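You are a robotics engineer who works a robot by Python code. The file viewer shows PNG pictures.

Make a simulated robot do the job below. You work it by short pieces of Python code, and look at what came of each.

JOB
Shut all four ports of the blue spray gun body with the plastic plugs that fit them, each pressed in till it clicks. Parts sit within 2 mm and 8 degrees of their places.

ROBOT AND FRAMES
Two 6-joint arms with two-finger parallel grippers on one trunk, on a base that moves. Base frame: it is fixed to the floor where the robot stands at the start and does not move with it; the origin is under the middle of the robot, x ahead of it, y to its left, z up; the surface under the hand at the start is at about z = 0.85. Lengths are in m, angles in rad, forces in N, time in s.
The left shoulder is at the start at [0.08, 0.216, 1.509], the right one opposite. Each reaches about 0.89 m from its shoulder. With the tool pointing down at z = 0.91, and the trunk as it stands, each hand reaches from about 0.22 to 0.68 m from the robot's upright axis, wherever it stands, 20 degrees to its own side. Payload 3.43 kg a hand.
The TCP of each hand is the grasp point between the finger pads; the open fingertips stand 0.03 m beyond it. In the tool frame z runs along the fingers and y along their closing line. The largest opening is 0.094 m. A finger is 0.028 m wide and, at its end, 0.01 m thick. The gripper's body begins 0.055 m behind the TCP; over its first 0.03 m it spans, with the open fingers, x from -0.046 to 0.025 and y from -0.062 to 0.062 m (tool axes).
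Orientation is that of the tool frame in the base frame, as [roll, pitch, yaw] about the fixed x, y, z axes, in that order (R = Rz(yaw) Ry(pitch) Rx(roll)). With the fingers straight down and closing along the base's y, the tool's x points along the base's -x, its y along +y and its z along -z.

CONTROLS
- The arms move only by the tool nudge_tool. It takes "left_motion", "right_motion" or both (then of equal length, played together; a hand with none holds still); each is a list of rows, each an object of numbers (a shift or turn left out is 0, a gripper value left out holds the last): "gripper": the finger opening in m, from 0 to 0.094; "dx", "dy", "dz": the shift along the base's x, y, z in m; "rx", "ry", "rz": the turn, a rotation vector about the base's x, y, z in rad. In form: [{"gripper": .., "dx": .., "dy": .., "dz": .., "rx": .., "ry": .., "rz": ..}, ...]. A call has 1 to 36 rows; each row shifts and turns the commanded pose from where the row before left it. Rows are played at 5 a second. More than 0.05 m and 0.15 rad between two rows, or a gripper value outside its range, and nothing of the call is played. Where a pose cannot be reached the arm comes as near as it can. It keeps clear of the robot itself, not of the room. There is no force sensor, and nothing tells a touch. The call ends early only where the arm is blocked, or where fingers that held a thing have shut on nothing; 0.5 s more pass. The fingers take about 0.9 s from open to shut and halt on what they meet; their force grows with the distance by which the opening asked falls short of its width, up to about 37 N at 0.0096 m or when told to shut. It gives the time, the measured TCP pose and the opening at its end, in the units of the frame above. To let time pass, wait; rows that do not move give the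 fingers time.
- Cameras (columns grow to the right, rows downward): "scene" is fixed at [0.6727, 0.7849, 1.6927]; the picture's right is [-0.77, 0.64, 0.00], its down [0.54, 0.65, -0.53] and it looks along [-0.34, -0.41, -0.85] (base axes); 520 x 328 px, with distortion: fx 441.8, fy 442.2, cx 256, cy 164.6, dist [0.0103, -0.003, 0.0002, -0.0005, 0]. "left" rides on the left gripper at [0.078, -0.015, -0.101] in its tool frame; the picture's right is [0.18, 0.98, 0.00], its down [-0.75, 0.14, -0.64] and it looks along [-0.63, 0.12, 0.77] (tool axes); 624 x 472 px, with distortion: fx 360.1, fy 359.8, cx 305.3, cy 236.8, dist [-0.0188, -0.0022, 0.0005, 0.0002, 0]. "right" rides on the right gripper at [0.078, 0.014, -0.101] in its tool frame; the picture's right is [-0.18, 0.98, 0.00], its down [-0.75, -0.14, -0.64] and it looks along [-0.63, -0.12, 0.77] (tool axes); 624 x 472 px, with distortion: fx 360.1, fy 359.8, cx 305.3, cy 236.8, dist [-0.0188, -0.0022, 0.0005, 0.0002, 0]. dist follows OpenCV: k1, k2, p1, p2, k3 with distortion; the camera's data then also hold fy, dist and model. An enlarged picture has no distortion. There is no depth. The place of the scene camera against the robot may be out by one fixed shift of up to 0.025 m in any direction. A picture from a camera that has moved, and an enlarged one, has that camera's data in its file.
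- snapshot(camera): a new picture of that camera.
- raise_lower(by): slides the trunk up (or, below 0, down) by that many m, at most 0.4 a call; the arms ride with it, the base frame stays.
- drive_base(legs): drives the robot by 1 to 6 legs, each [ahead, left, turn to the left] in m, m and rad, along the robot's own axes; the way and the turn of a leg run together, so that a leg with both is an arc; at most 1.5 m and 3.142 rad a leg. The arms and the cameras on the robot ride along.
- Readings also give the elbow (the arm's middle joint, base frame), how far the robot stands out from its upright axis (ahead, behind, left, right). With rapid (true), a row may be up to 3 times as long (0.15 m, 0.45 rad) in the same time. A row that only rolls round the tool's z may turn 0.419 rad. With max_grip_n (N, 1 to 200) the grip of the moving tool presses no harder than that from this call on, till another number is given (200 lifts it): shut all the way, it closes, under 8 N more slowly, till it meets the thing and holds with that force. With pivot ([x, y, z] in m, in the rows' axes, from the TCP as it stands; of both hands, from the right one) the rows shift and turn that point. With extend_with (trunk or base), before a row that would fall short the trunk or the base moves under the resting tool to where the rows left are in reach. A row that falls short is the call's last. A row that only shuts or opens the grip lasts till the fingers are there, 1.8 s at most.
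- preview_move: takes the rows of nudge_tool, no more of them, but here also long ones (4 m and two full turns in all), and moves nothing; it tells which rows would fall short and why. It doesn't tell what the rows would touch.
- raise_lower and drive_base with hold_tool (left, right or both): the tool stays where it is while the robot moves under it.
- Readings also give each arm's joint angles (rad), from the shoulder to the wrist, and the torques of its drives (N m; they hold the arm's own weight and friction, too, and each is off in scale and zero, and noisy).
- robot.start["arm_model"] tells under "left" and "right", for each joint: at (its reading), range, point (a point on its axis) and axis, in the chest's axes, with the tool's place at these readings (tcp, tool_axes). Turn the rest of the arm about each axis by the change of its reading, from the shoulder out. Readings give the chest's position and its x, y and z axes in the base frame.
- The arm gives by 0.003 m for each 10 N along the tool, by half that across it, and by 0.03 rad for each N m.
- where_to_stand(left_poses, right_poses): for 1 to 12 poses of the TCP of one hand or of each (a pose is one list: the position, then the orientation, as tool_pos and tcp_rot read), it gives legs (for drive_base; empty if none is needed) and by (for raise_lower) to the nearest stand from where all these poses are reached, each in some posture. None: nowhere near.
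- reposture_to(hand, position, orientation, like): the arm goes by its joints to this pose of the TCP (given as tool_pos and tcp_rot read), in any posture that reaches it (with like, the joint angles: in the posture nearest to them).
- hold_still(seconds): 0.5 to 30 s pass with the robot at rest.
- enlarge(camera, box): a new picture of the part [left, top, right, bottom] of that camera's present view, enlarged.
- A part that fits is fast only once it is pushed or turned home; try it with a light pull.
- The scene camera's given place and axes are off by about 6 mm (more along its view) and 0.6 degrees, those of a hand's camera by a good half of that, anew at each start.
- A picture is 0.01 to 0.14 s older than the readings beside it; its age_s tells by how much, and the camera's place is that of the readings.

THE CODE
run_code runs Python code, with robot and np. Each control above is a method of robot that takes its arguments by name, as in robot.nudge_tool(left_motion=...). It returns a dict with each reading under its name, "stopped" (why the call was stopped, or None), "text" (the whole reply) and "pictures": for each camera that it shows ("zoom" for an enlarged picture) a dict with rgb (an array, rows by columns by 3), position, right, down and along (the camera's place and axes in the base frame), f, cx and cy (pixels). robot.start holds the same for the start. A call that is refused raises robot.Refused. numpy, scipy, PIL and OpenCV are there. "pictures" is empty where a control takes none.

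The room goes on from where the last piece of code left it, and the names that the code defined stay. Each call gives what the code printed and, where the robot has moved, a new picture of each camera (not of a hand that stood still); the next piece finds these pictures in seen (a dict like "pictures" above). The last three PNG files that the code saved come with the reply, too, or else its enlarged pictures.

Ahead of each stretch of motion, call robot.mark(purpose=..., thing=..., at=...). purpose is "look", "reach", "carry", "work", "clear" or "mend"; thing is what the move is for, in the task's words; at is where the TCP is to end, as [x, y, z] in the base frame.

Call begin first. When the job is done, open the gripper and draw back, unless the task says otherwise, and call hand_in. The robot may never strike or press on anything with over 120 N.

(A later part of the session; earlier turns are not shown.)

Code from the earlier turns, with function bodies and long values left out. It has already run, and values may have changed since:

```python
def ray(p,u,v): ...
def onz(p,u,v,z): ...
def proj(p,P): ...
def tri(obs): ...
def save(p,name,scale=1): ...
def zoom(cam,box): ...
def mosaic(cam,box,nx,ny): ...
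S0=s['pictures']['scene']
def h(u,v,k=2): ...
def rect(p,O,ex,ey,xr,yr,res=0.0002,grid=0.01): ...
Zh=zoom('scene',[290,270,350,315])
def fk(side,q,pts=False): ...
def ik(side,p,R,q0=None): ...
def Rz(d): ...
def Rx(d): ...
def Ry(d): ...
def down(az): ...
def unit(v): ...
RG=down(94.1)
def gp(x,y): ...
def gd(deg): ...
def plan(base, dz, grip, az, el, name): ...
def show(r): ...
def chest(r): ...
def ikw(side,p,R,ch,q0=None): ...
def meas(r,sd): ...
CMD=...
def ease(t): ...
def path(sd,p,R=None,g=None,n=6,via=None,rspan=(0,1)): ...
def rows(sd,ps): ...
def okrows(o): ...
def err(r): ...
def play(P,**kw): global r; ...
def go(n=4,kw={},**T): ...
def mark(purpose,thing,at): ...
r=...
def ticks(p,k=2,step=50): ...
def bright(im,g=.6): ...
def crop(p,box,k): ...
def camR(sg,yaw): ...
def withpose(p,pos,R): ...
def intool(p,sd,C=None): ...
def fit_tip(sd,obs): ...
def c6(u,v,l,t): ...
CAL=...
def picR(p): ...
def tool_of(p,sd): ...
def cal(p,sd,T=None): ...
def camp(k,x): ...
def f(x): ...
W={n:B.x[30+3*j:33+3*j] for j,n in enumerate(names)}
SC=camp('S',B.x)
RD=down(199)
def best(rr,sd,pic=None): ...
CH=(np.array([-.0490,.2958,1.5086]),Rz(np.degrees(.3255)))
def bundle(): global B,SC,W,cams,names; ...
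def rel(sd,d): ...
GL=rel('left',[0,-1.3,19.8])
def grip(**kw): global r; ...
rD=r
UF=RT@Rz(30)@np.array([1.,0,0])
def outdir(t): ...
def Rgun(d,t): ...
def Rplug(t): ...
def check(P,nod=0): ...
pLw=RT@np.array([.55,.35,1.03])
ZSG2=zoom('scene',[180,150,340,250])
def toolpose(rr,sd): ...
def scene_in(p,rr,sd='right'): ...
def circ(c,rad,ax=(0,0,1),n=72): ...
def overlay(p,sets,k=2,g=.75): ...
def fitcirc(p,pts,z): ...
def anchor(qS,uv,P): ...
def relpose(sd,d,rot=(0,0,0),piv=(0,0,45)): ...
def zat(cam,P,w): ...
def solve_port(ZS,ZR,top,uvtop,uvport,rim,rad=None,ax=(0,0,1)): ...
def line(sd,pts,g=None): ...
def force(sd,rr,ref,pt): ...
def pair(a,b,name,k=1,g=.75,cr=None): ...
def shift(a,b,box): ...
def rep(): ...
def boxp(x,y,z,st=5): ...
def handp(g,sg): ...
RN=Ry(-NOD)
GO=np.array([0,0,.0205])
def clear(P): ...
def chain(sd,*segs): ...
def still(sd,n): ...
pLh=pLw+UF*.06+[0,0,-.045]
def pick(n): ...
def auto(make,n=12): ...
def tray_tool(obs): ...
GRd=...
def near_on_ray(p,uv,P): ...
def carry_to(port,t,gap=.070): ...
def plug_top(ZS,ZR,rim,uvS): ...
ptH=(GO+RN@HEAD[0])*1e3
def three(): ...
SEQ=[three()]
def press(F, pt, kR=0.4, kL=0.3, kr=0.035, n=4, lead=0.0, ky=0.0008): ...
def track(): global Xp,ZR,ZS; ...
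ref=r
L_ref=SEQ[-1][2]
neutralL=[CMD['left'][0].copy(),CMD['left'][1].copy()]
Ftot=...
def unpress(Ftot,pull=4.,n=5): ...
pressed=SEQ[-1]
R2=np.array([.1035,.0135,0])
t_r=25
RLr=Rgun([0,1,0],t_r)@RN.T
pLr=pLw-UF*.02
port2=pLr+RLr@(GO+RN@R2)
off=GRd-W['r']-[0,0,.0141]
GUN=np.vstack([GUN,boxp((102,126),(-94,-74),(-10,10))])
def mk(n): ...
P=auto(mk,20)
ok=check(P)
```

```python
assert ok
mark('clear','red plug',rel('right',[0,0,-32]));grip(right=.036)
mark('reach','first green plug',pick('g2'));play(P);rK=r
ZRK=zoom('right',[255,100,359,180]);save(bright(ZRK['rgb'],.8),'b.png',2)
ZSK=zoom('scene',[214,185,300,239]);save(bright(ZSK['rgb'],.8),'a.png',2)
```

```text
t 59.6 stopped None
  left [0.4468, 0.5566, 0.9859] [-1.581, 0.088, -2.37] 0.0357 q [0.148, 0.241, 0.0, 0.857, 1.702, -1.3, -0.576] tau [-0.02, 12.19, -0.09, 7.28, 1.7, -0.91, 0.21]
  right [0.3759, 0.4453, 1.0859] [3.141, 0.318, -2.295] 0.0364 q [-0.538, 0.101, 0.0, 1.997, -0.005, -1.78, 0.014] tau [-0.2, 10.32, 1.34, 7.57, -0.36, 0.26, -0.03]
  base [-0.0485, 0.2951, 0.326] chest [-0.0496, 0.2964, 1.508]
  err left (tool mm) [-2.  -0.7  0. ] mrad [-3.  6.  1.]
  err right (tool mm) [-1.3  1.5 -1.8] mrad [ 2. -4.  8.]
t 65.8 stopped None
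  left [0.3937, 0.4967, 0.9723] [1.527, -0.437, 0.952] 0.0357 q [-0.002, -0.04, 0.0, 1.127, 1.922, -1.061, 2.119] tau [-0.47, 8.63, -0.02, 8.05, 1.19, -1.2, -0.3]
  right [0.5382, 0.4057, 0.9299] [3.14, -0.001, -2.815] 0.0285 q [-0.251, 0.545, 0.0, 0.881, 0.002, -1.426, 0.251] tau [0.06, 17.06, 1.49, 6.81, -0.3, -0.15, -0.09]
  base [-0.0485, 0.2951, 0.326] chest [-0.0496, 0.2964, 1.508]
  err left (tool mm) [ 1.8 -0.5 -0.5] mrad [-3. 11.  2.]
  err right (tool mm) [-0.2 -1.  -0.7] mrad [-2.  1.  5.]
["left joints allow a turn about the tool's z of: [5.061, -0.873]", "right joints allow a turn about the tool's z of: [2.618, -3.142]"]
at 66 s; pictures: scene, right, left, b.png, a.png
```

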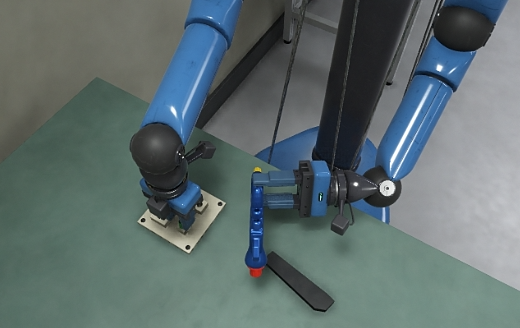

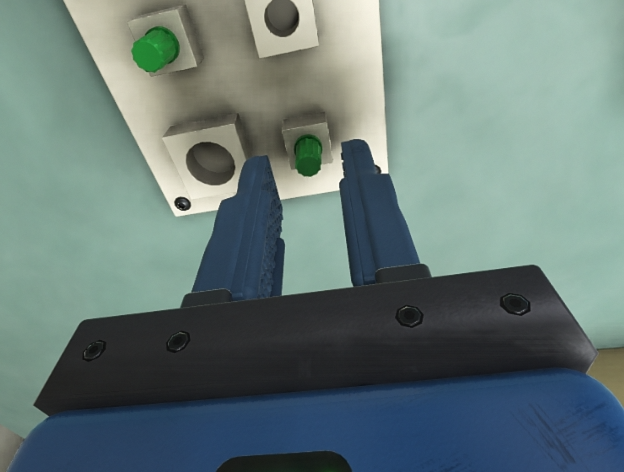

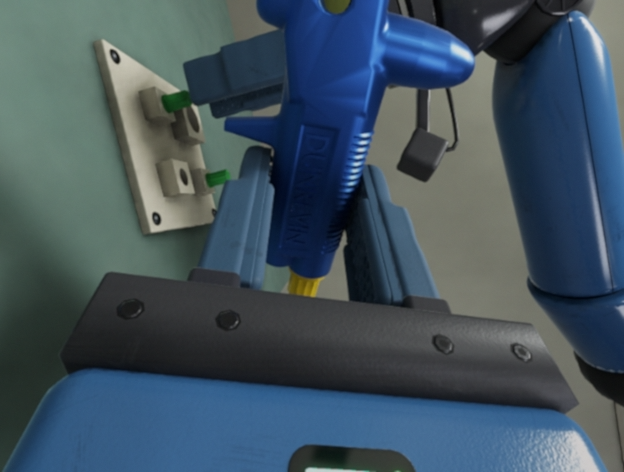

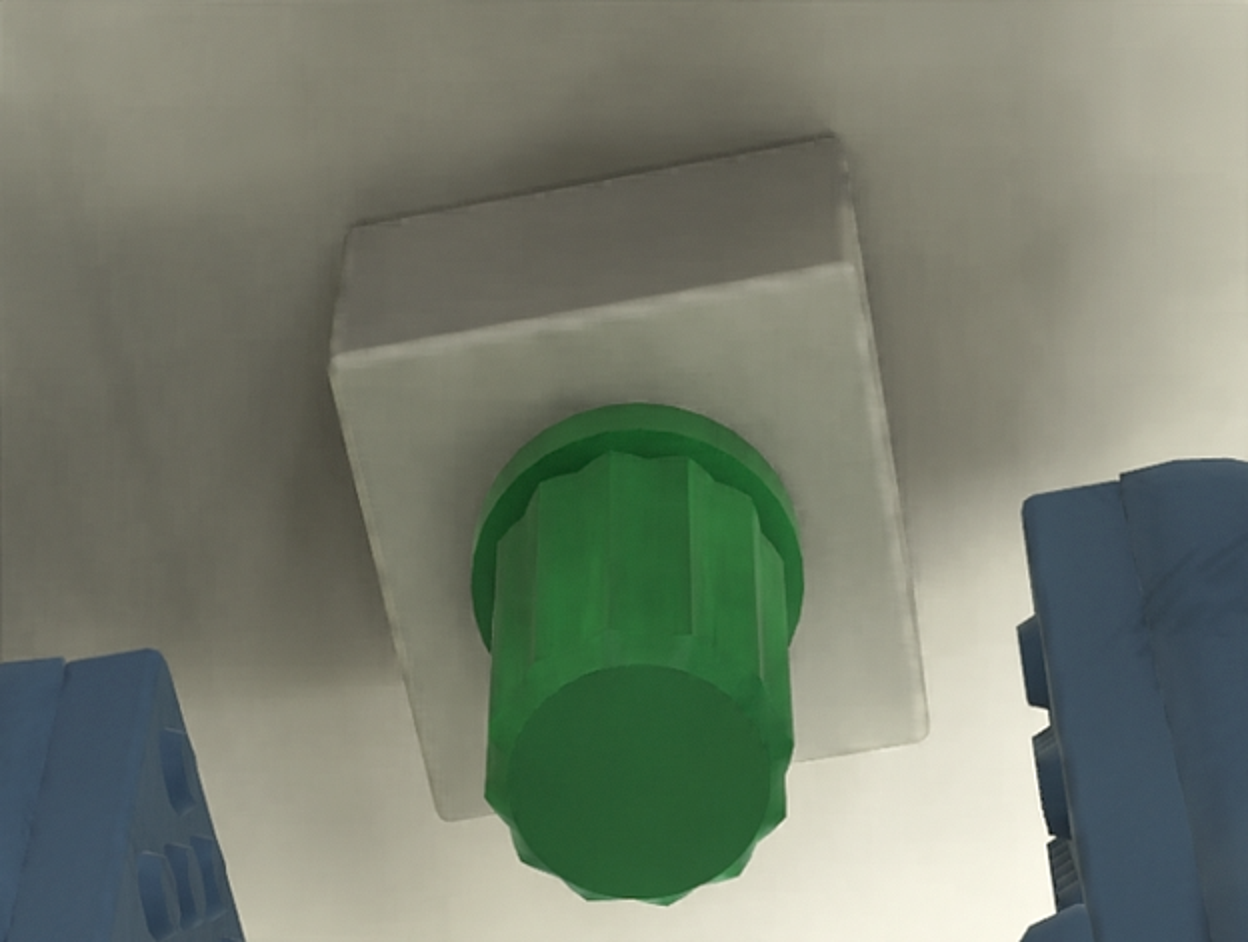

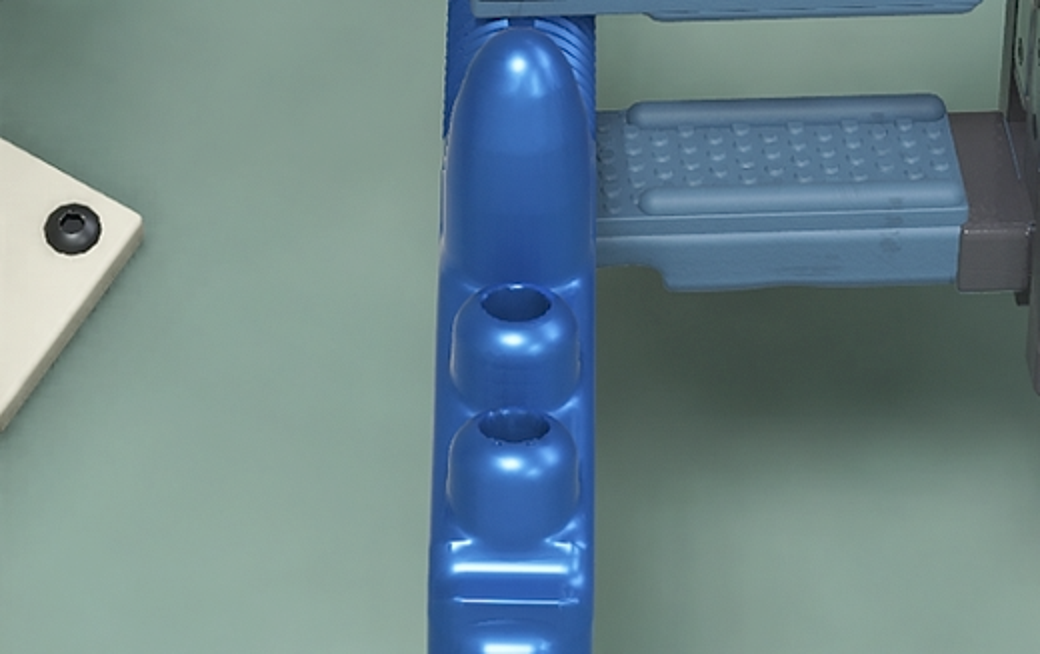

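```python
tD,RD_=toolpose(rD,'left')
g_o=np.array([GL[0],GL[1],.876])
save(bright(rect(withpose(Zh,*SC),g_o,RG[:,0],-RG[:,1],(.045,.12),(-.05,.035),res=.00008,grid=.005),.7),'a.png')
save(bright(crop(ZSG2,[215,225,290,310],10),.5),'b.png')
save(bright(crop(ZSK,[205,125,310,285],6),.7),'c.png')
```

```text
at 66 s; pictures: a.png, b.png, c.png
```

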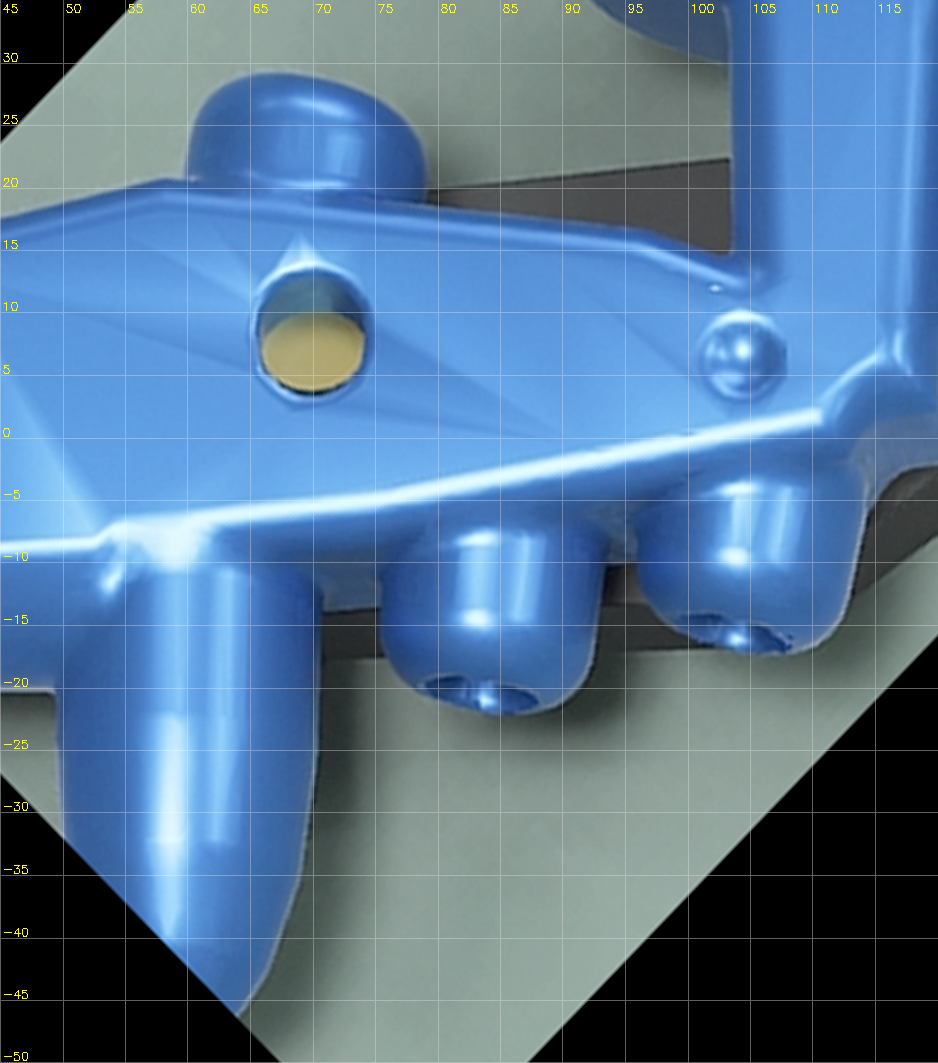

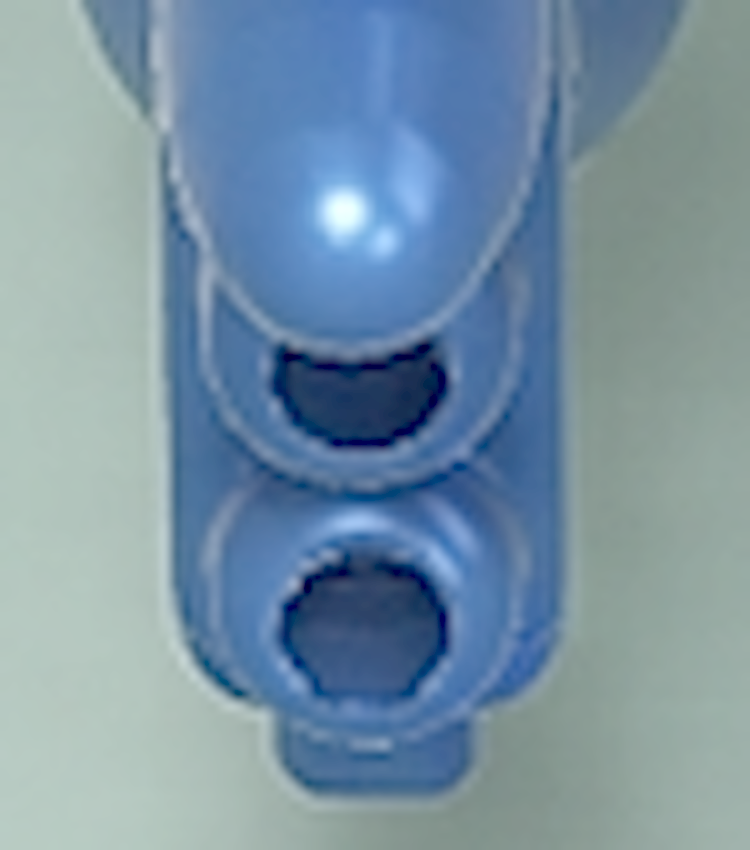

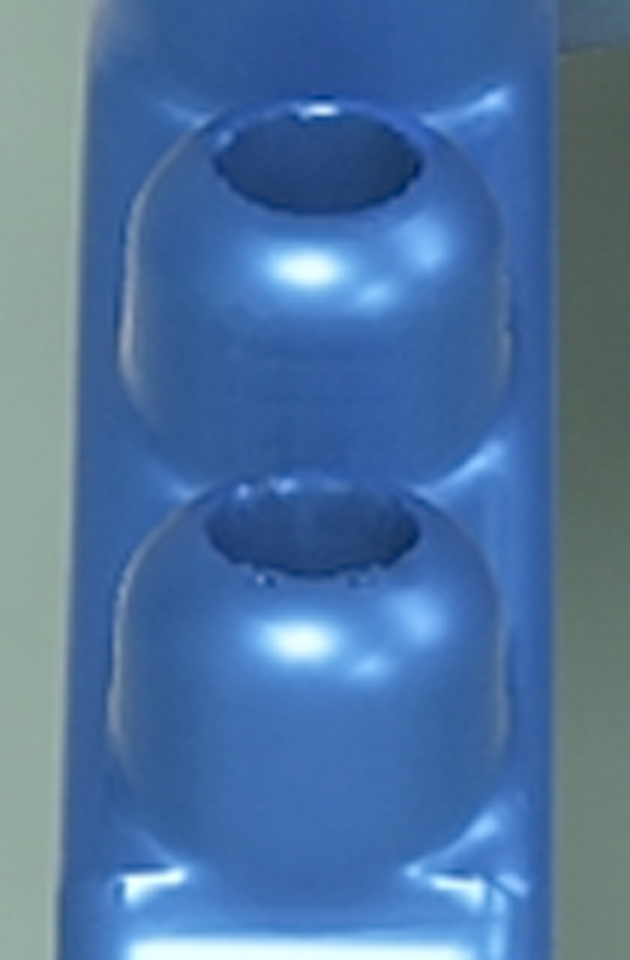

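```python
qR=intool(ZRK,'right',CAL);qF=intool(seen['right'],'right',CAL)
t,R=tray_tool([('g2',qR,*h(640,781)),('g1',qF,148,54),('g2b',qR,*h(856,264)),('yb4',qF,318,45),('yb2',qF,259,56)])
zt=(R.T@(W['g2']-t))[2]
c,rad,e=fitcirc(qR,[(510,785),(771,778),(640,664),(638,899),(545,702),(735,700),(732,862),(548,865)],zt);print(c,rad,e)
print(fitcirc(qR,[(472,590),(803,585),(638,430),(520,476),(755,476),(490,650),(790,645)],zt+.017))
d=(c-[.004,0,.0168])*1e3;print(d)
if np.abs(d[:2]-[-4,0]).max()<3 and 20<d[2]<27:
    GG=rel('right',d);mark('reach','first green plug',GG);go(n=4,right=dict(p=GG,g=.022));grip(right=0.)
ZRI=zoom('right',[255,125,359,205]);save(bright(ZRI['rgb'],.7),'b.png',2)
```

```text
tool by tray [0.5382 0.4069 0.931 ] fk [0.5384 0.4053 0.93  ]
[-0.0004 -0.0005  0.0404] 0.005003750969580172 5.655700645057233e-05
(array([-0.0007, -0.0006,  0.0574]), np.float64(0.0068466394690001806), np.float64(4.4921109578439054e-05))
[-4.3809 -0.5249 23.6101]
t 67.0 stopped None
  left [0.3937, 0.4969, 0.9723] [1.528, -0.439, 0.951] 0.0357 q [0.0, -0.038, 0.0, 1.127, 1.922, -1.061, 2.115] tau [0.08, 7.97, -0.19, 8.37, 1.28, -1.16, -0.24]
  right [0.5428, 0.4076, 0.9059] [-3.141, -0.003, -2.815] 0.0228 q [-0.248, 0.607, 0.0, 0.691, 0.002, -1.3, 0.246] tau [0.42, 17.89, 0.86, 6.52, -0.34, -0.15, -0.15]
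  base [-0.0485, 0.2951, 0.326] chest [-0.0496, 0.2964, 1.508]
  err left (tool mm) [ 2.  -0.6 -0.6] mrad [-2. 10.  4.]
  err right (tool mm) [-0.8 -0.2 -0.3] mrad [1. 3. 5.]
["right joints allow a turn about the tool's z of: [2.618, -3.142]"]
t 67.8 stopped None
  left [0.3937, 0.4969, 0.9723] [1.528, -0.439, 0.951] 0.0357 q [0.0, -0.038, 0.0, 1.127, 1.922, -1.061, 2.115] tau [0.13, 8.08, -0.15, 8.39, 1.3, -1.1, -0.22]
  right [0.5433, 0.4076, 0.9069] [3.14, -0.003, -2.815] 0.0107 q [-0.248, 0.604, 0.0, 0.7, 0.002, -1.306, 0.246] tau [-0.36, 18.19, 1.42, 6.23, -0.3, -0.2, -0.19]
  base [-0.0485, 0.2951, 0.326] chest [-0.0496, 0.2965, 1.508]
  err left (tool mm) [ 2.  -0.6 -0.6] mrad [-2. 10.  4.]
  err right (tool mm) [-1.3 -0.3 -1.3] mrad [-2.  3.  5.]
at 68 s; pictures: scene, right, b.png
```

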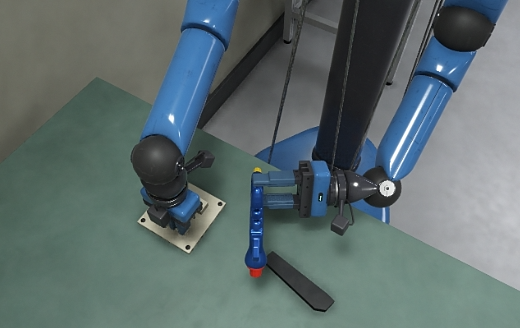

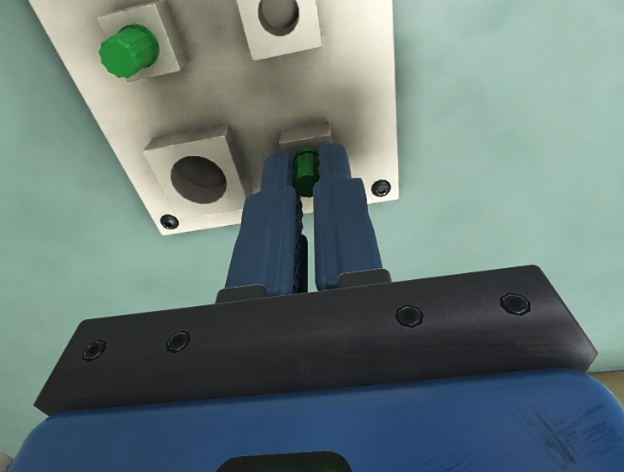

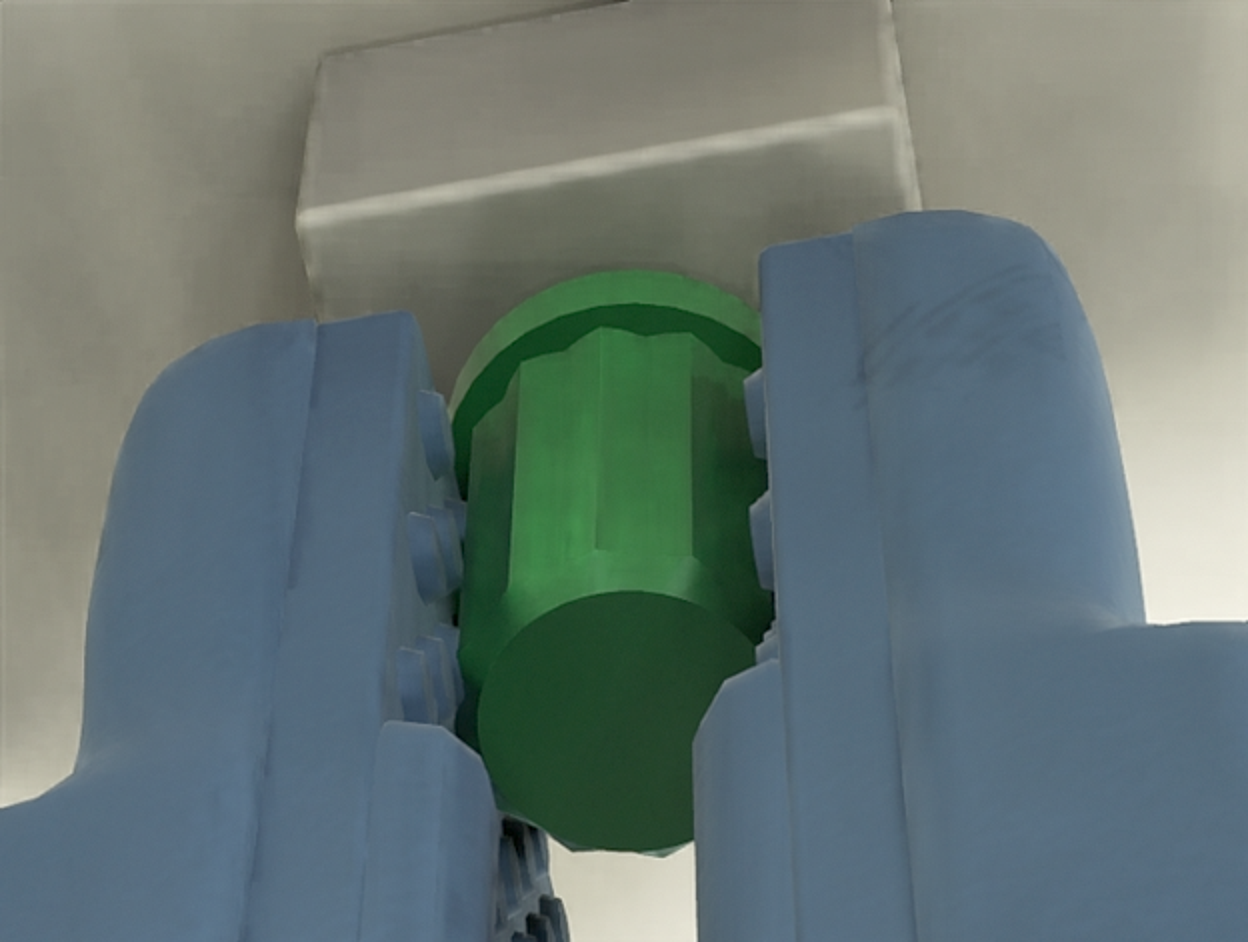

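```python
R1=np.array([.0834,.0190,0]);R2=np.array([.1037,.0142,0])
p1=near_on_ray(ZSK,(516,303),pLr+RLr@(GO+RN@R1));print(p1-(pLr+RLr@(GO+RN@R1)))
t1=t_r+4.5
P,ok,goal=carry_to(p1-Rplug(t1)[:,0]*.004,t1,.072)
if ok: mark('carry','first green plug to the lower rear port',goal);play(P)
rJ=r
ZS=zoom('scene',[214,174,300,228]);ZR=zoom('right',[253,95,357,173]);ZR2=zoom('right',[255,125,359,205])
save(bright(ZS['rgb'],.7),'a.png',2);save(bright(ZR['rgb'],.6),'b.png',2);save(bright(ZR2['rgb'],.7),'c.png',1)
```

```text
[ 0.0009 -0.0005 -0.0001]
n 11
right min [-0.53  0.22  0.    0.76 -0.   -1.62 -0.03] max [-0.25  0.59  0.    1.82  0.03 -1.35  0.25] end [-0.53  0.22  0.    1.8  -0.   -1.51  0.  ] e 1.2169320778605034e-08
dist [61. 62. 65. 70. 65. 71. 68. 42. 22. 18. 16. 15. 14.] 
low [0.892 0.892 0.892 0.892 0.892 0.892 0.892 0.892 0.892 0.892 0.892 0.892 0.892]
t 70.7 stopped None
  left [0.3938, 0.4969, 0.9722] [1.528, -0.439, 0.951] 0.0357 q [0.0, -0.04, 0.0, 1.127, 1.922, -1.061, 2.115] tau [-0.15, 8.69, 0.1, 8.35, 1.28, -1.13, -0.27]
  right [0.4352, 0.5089, 1.0905] [3.139, 0.52, -2.295] 0.0106 q [-0.532, 0.216, 0.0, 1.808, -0.002, -1.503, 0.009] tau [-0.28, 12.47, 0.91, 7.69, -0.2, 0.54, -0.17]
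  base [-0.0485, 0.2951, 0.326] chest [-0.0495, 0.2964, 1.508]
  err left (tool mm) [ 2.  -0.7 -0.5] mrad [-2. 10.  4.]
  err right (tool mm) [-1.4 -1.2 -0.2] mrad [ 2. -5.  7.]
["right joints allow a turn about the tool's z of: [2.967, -2.967]"]
at 71 s; pictures: scene, right, a.png, b.png, c.png
```

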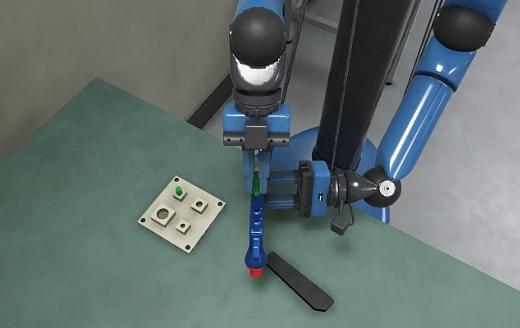

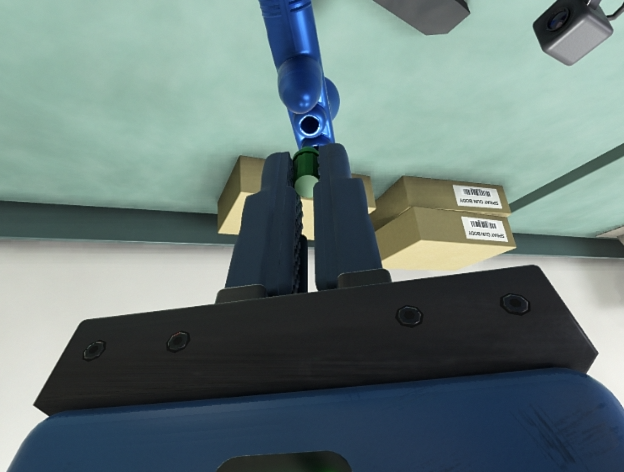

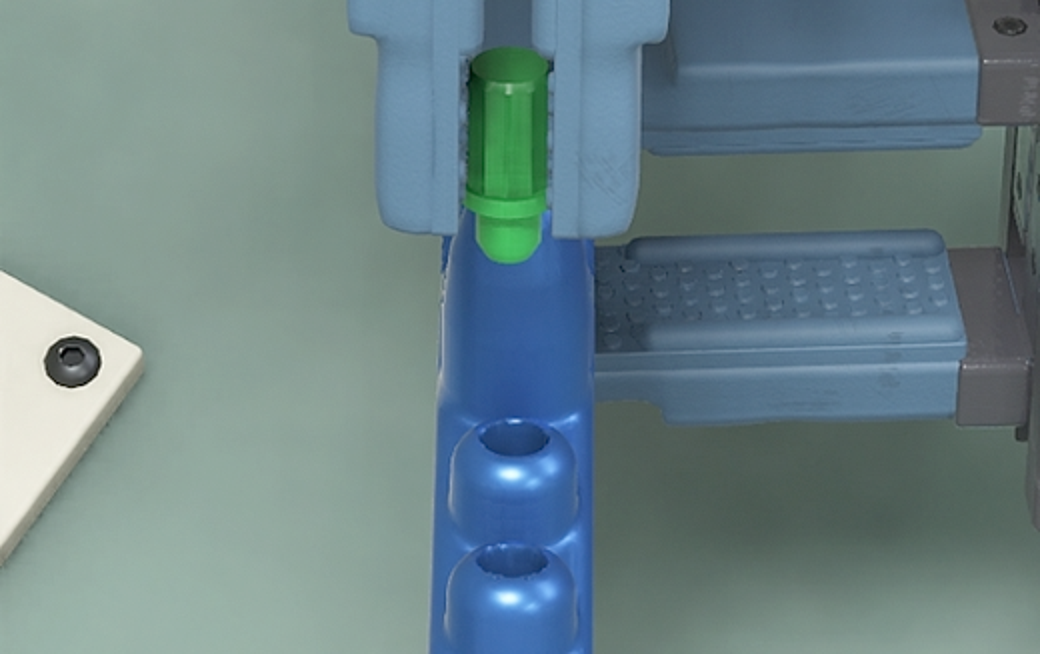

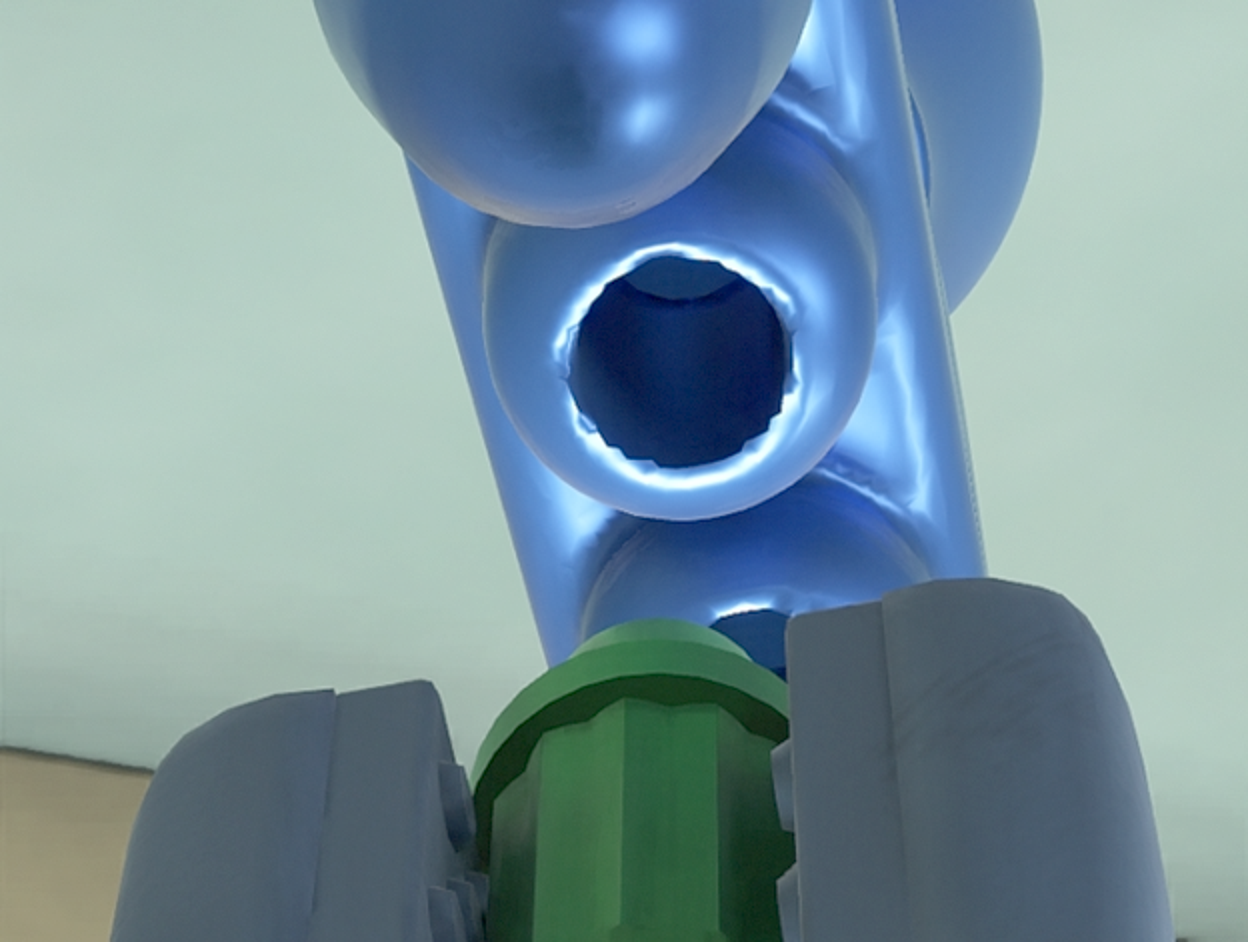

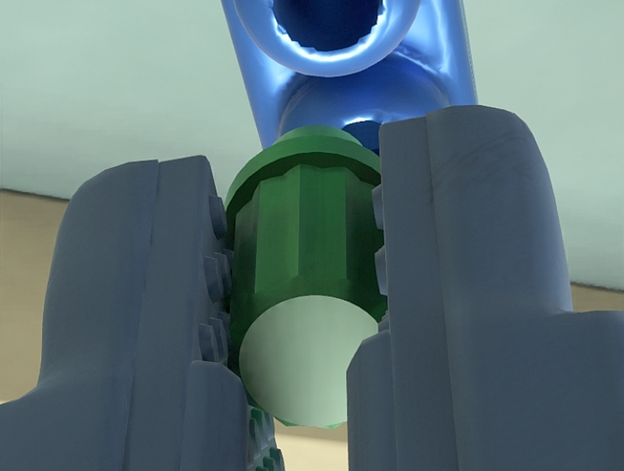

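```python
top=plug_top(ZS,ZR2,[(478,722),(630,590),(625,851),(525,628),(523,813),(735,624),(690,840)],(509,66))
Xp,qS,qR=solve_port(ZS,ZR,top,(509,66),(514,438),[(569,368),(792,352),(680,255),(680,467),(600,290),(760,287),(760,437),(605,440)])
M=[circ(top,.005,n=36),circ(top+[0,0,.019],.0068,n=36),circ(top+[0,0,.026],.0045,n=36),circ(top+[0,0,.0285],.0032,n=36),circ(Xp,.0048,n=36),circ(Xp+[0,0,.005],.0085,n=36),circ(Xp+[0,0,.012],.0085,n=36),circ(Xp+[0,0,.02],.0048,n=36)]
save(overlay(qS,M,k=4)[:,750:1300],'a.png');save(overlay(qR,M,g=.6),'b.png')
V1=(ZS,ZR,qS,qR,Xp.copy(),r)
o,d=ray(qS,*h(512,561));o2,d2=ray(qR,*h(765,608))
print(tri([(qS,*h(512,546)),(qR,*h(748,610))]),tri([(qS,*h(514,421)),(qR,*h(663,256))]))
```

```text
top [ 4.8971 -0.0356 15.2929] rad 4.997844711963819 0.02633321918316025 [0.0002401463529648901, 0.00024014635296489074]
scene shift [-0.      0.0005  0.    ]
port [-264.64    4.54 -103.3   342.68] rel top [-269.53    4.58 -118.59] res 0.0
(array([-0.01  ,  0.0018,  0.0803]), [8.168282374563409e-05, 8.168282374563276e-05]) (array([0.0097, 0.0014, 0.0733]), [4.5887741342839614e-06, 4.588774134287736e-06])
at 71 s; pictures: a.png, b.png
```

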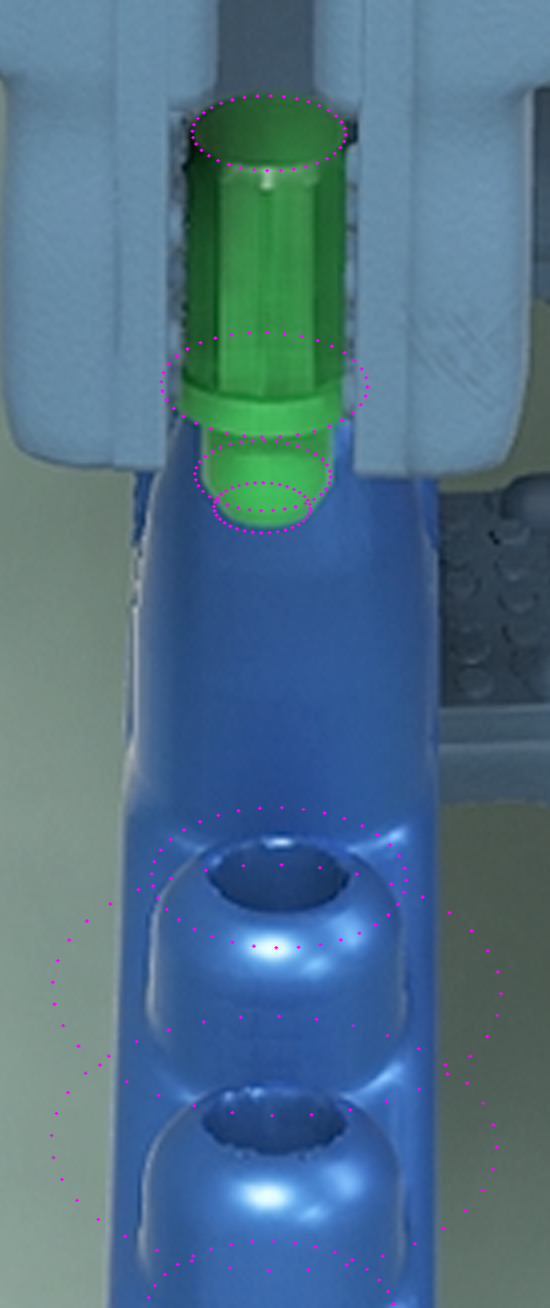

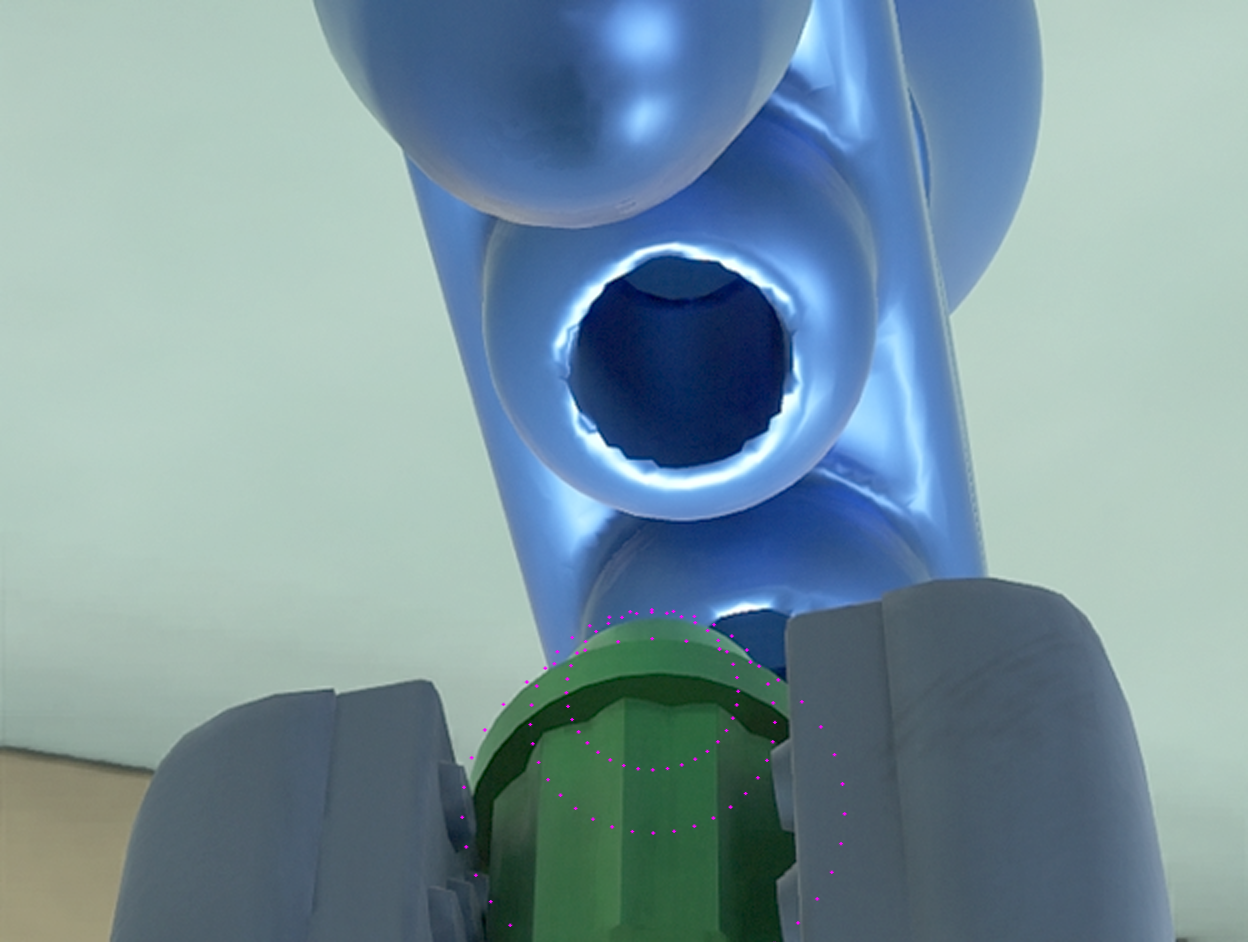

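```python
rim1=[(569,368),(792,352),(680,255),(680,467),(600,290),(760,287),(760,437),(605,440)]
Xp,qS,qR=solve_port(ZS,ZR,top,(509,66),(514,438),rim1,4.8);print(fitcirc(qR,rim1,Xp[2]))
PL=lambda:[circ(top,.005,n=36),circ(top+[0,0,.019],.0068,n=36),circ(top+[0,0,.026],.0043,n=36),circ(top+[0,0,.028],.0031,n=36)]
M=PL()+[circ(Xp,.0048,n=36),circ(Xp+[0,0,.005],.0085,n=36),circ(Xp+[0,0,.012],.009,n=36),circ(Xp+[0,0,.02],.0048,n=36)]
save(overlay(qS,M,k=4)[:,750:1300],'a.png');save(overlay(qR,M,g=.6),'b.png')
V1=(ZS,ZR,qS,qR,Xp.copy(),r)
```

```text
scene shift [-0.      0.0005  0.    ]
port [ 5.07  1.46 73.02  4.79] rel top [ 0.17  1.49 57.73] res 0.19
(array([0.0051, 0.0014, 0.073 ]), np.float64(0.0046900764310026195), np.float64(7.06758892498778e-05))
at 71 s; pictures: a.png, b.png
```

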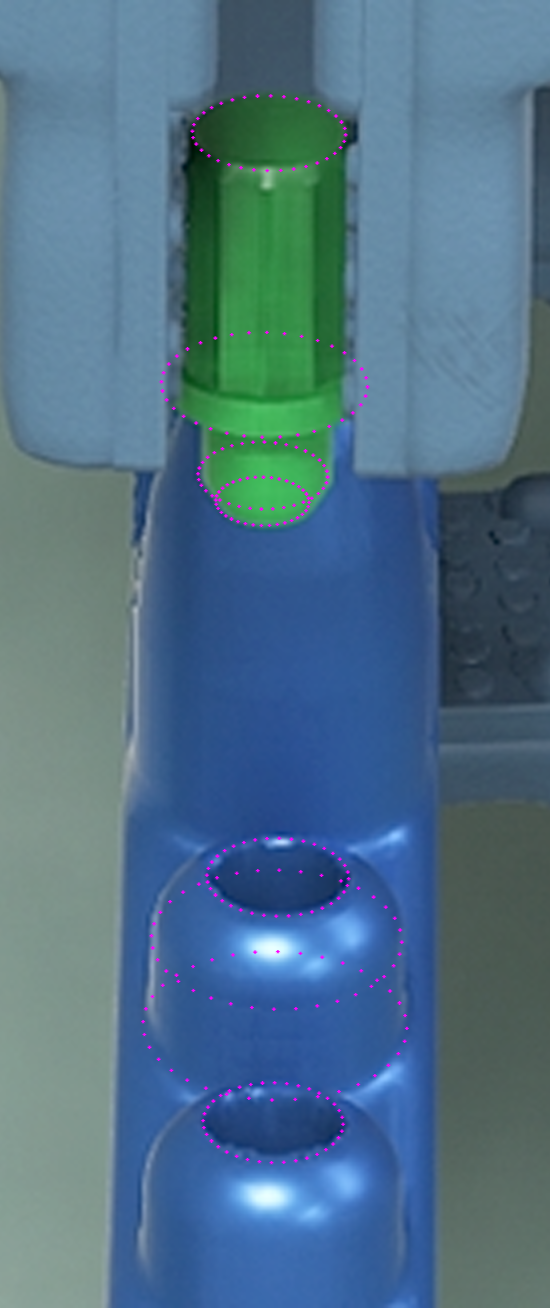

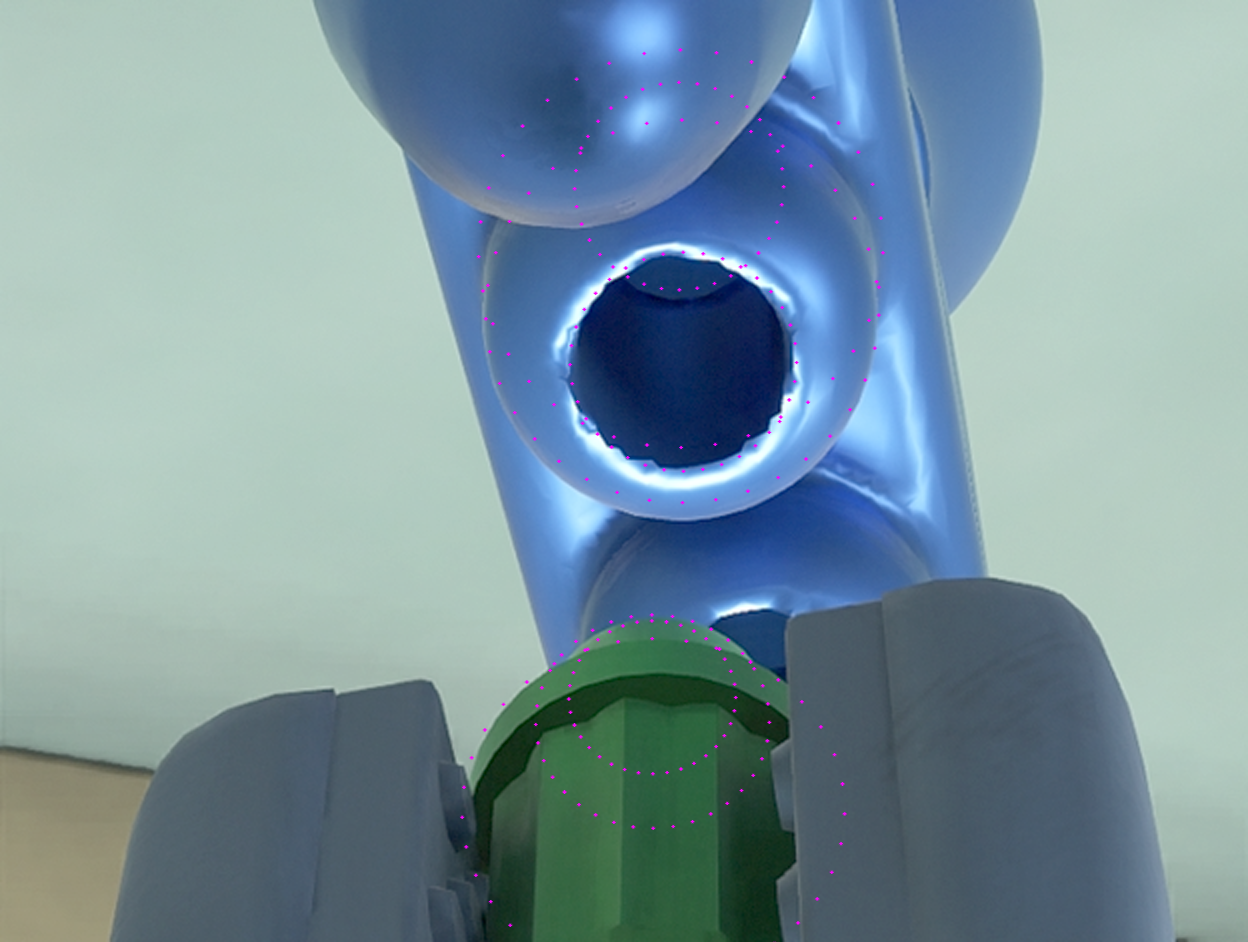

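```python
g_=rel('right',[.3,1.45,27.7]);mark('carry','first green plug to the lower rear port',g_)
go(n=6,right=dict(p=g_,via=[rel('right',[.3,1.45,12])]))
def three(): return zoom('scene',[214,180,300,234]),zoom('right',[253,110,357,188]),zoom('left',[200,0,490,220])
ZS,ZR,ZLx=three();save(bright(ZS['rgb'],.7),'a.png',2);save(bright(ZR['rgb'],.55),'b.png',2);save(bright(ZLx['rgb'],.7),'c.png',1)
```

```text
t 72.2 stopped None
  left [0.3937, 0.4969, 0.9723] [1.528, -0.439, 0.951] 0.0357 q [0.0, -0.038, 0.0, 1.127, 1.922, -1.061, 2.115] tau [-0.19, 8.59, -0.15, 8.16, 1.29, -1.15, -0.28]
  right [0.4397, 0.5215, 1.0665] [3.139, 0.52, -2.295] 0.0106 q [-0.536, 0.23, 0.0, 1.709, -0.003, -1.419, 0.012] tau [-0.27, 13.52, 0.85, 7.05, -0.11, 0.52, -0.25]
  base [-0.0485, 0.2951, 0.326] chest [-0.0496, 0.2965, 1.508]
  err left (tool mm) [ 2.  -0.6 -0.6] mrad [-2. 10.  4.]
  err right (tool mm) [-0.7  2.2 -0.9] mrad [ 2. -5.  7.]
["right joints allow a turn about the tool's z of: [2.967, -2.967]"]
at 72 s; pictures: scene, right, a.png, b.png, c.png
```

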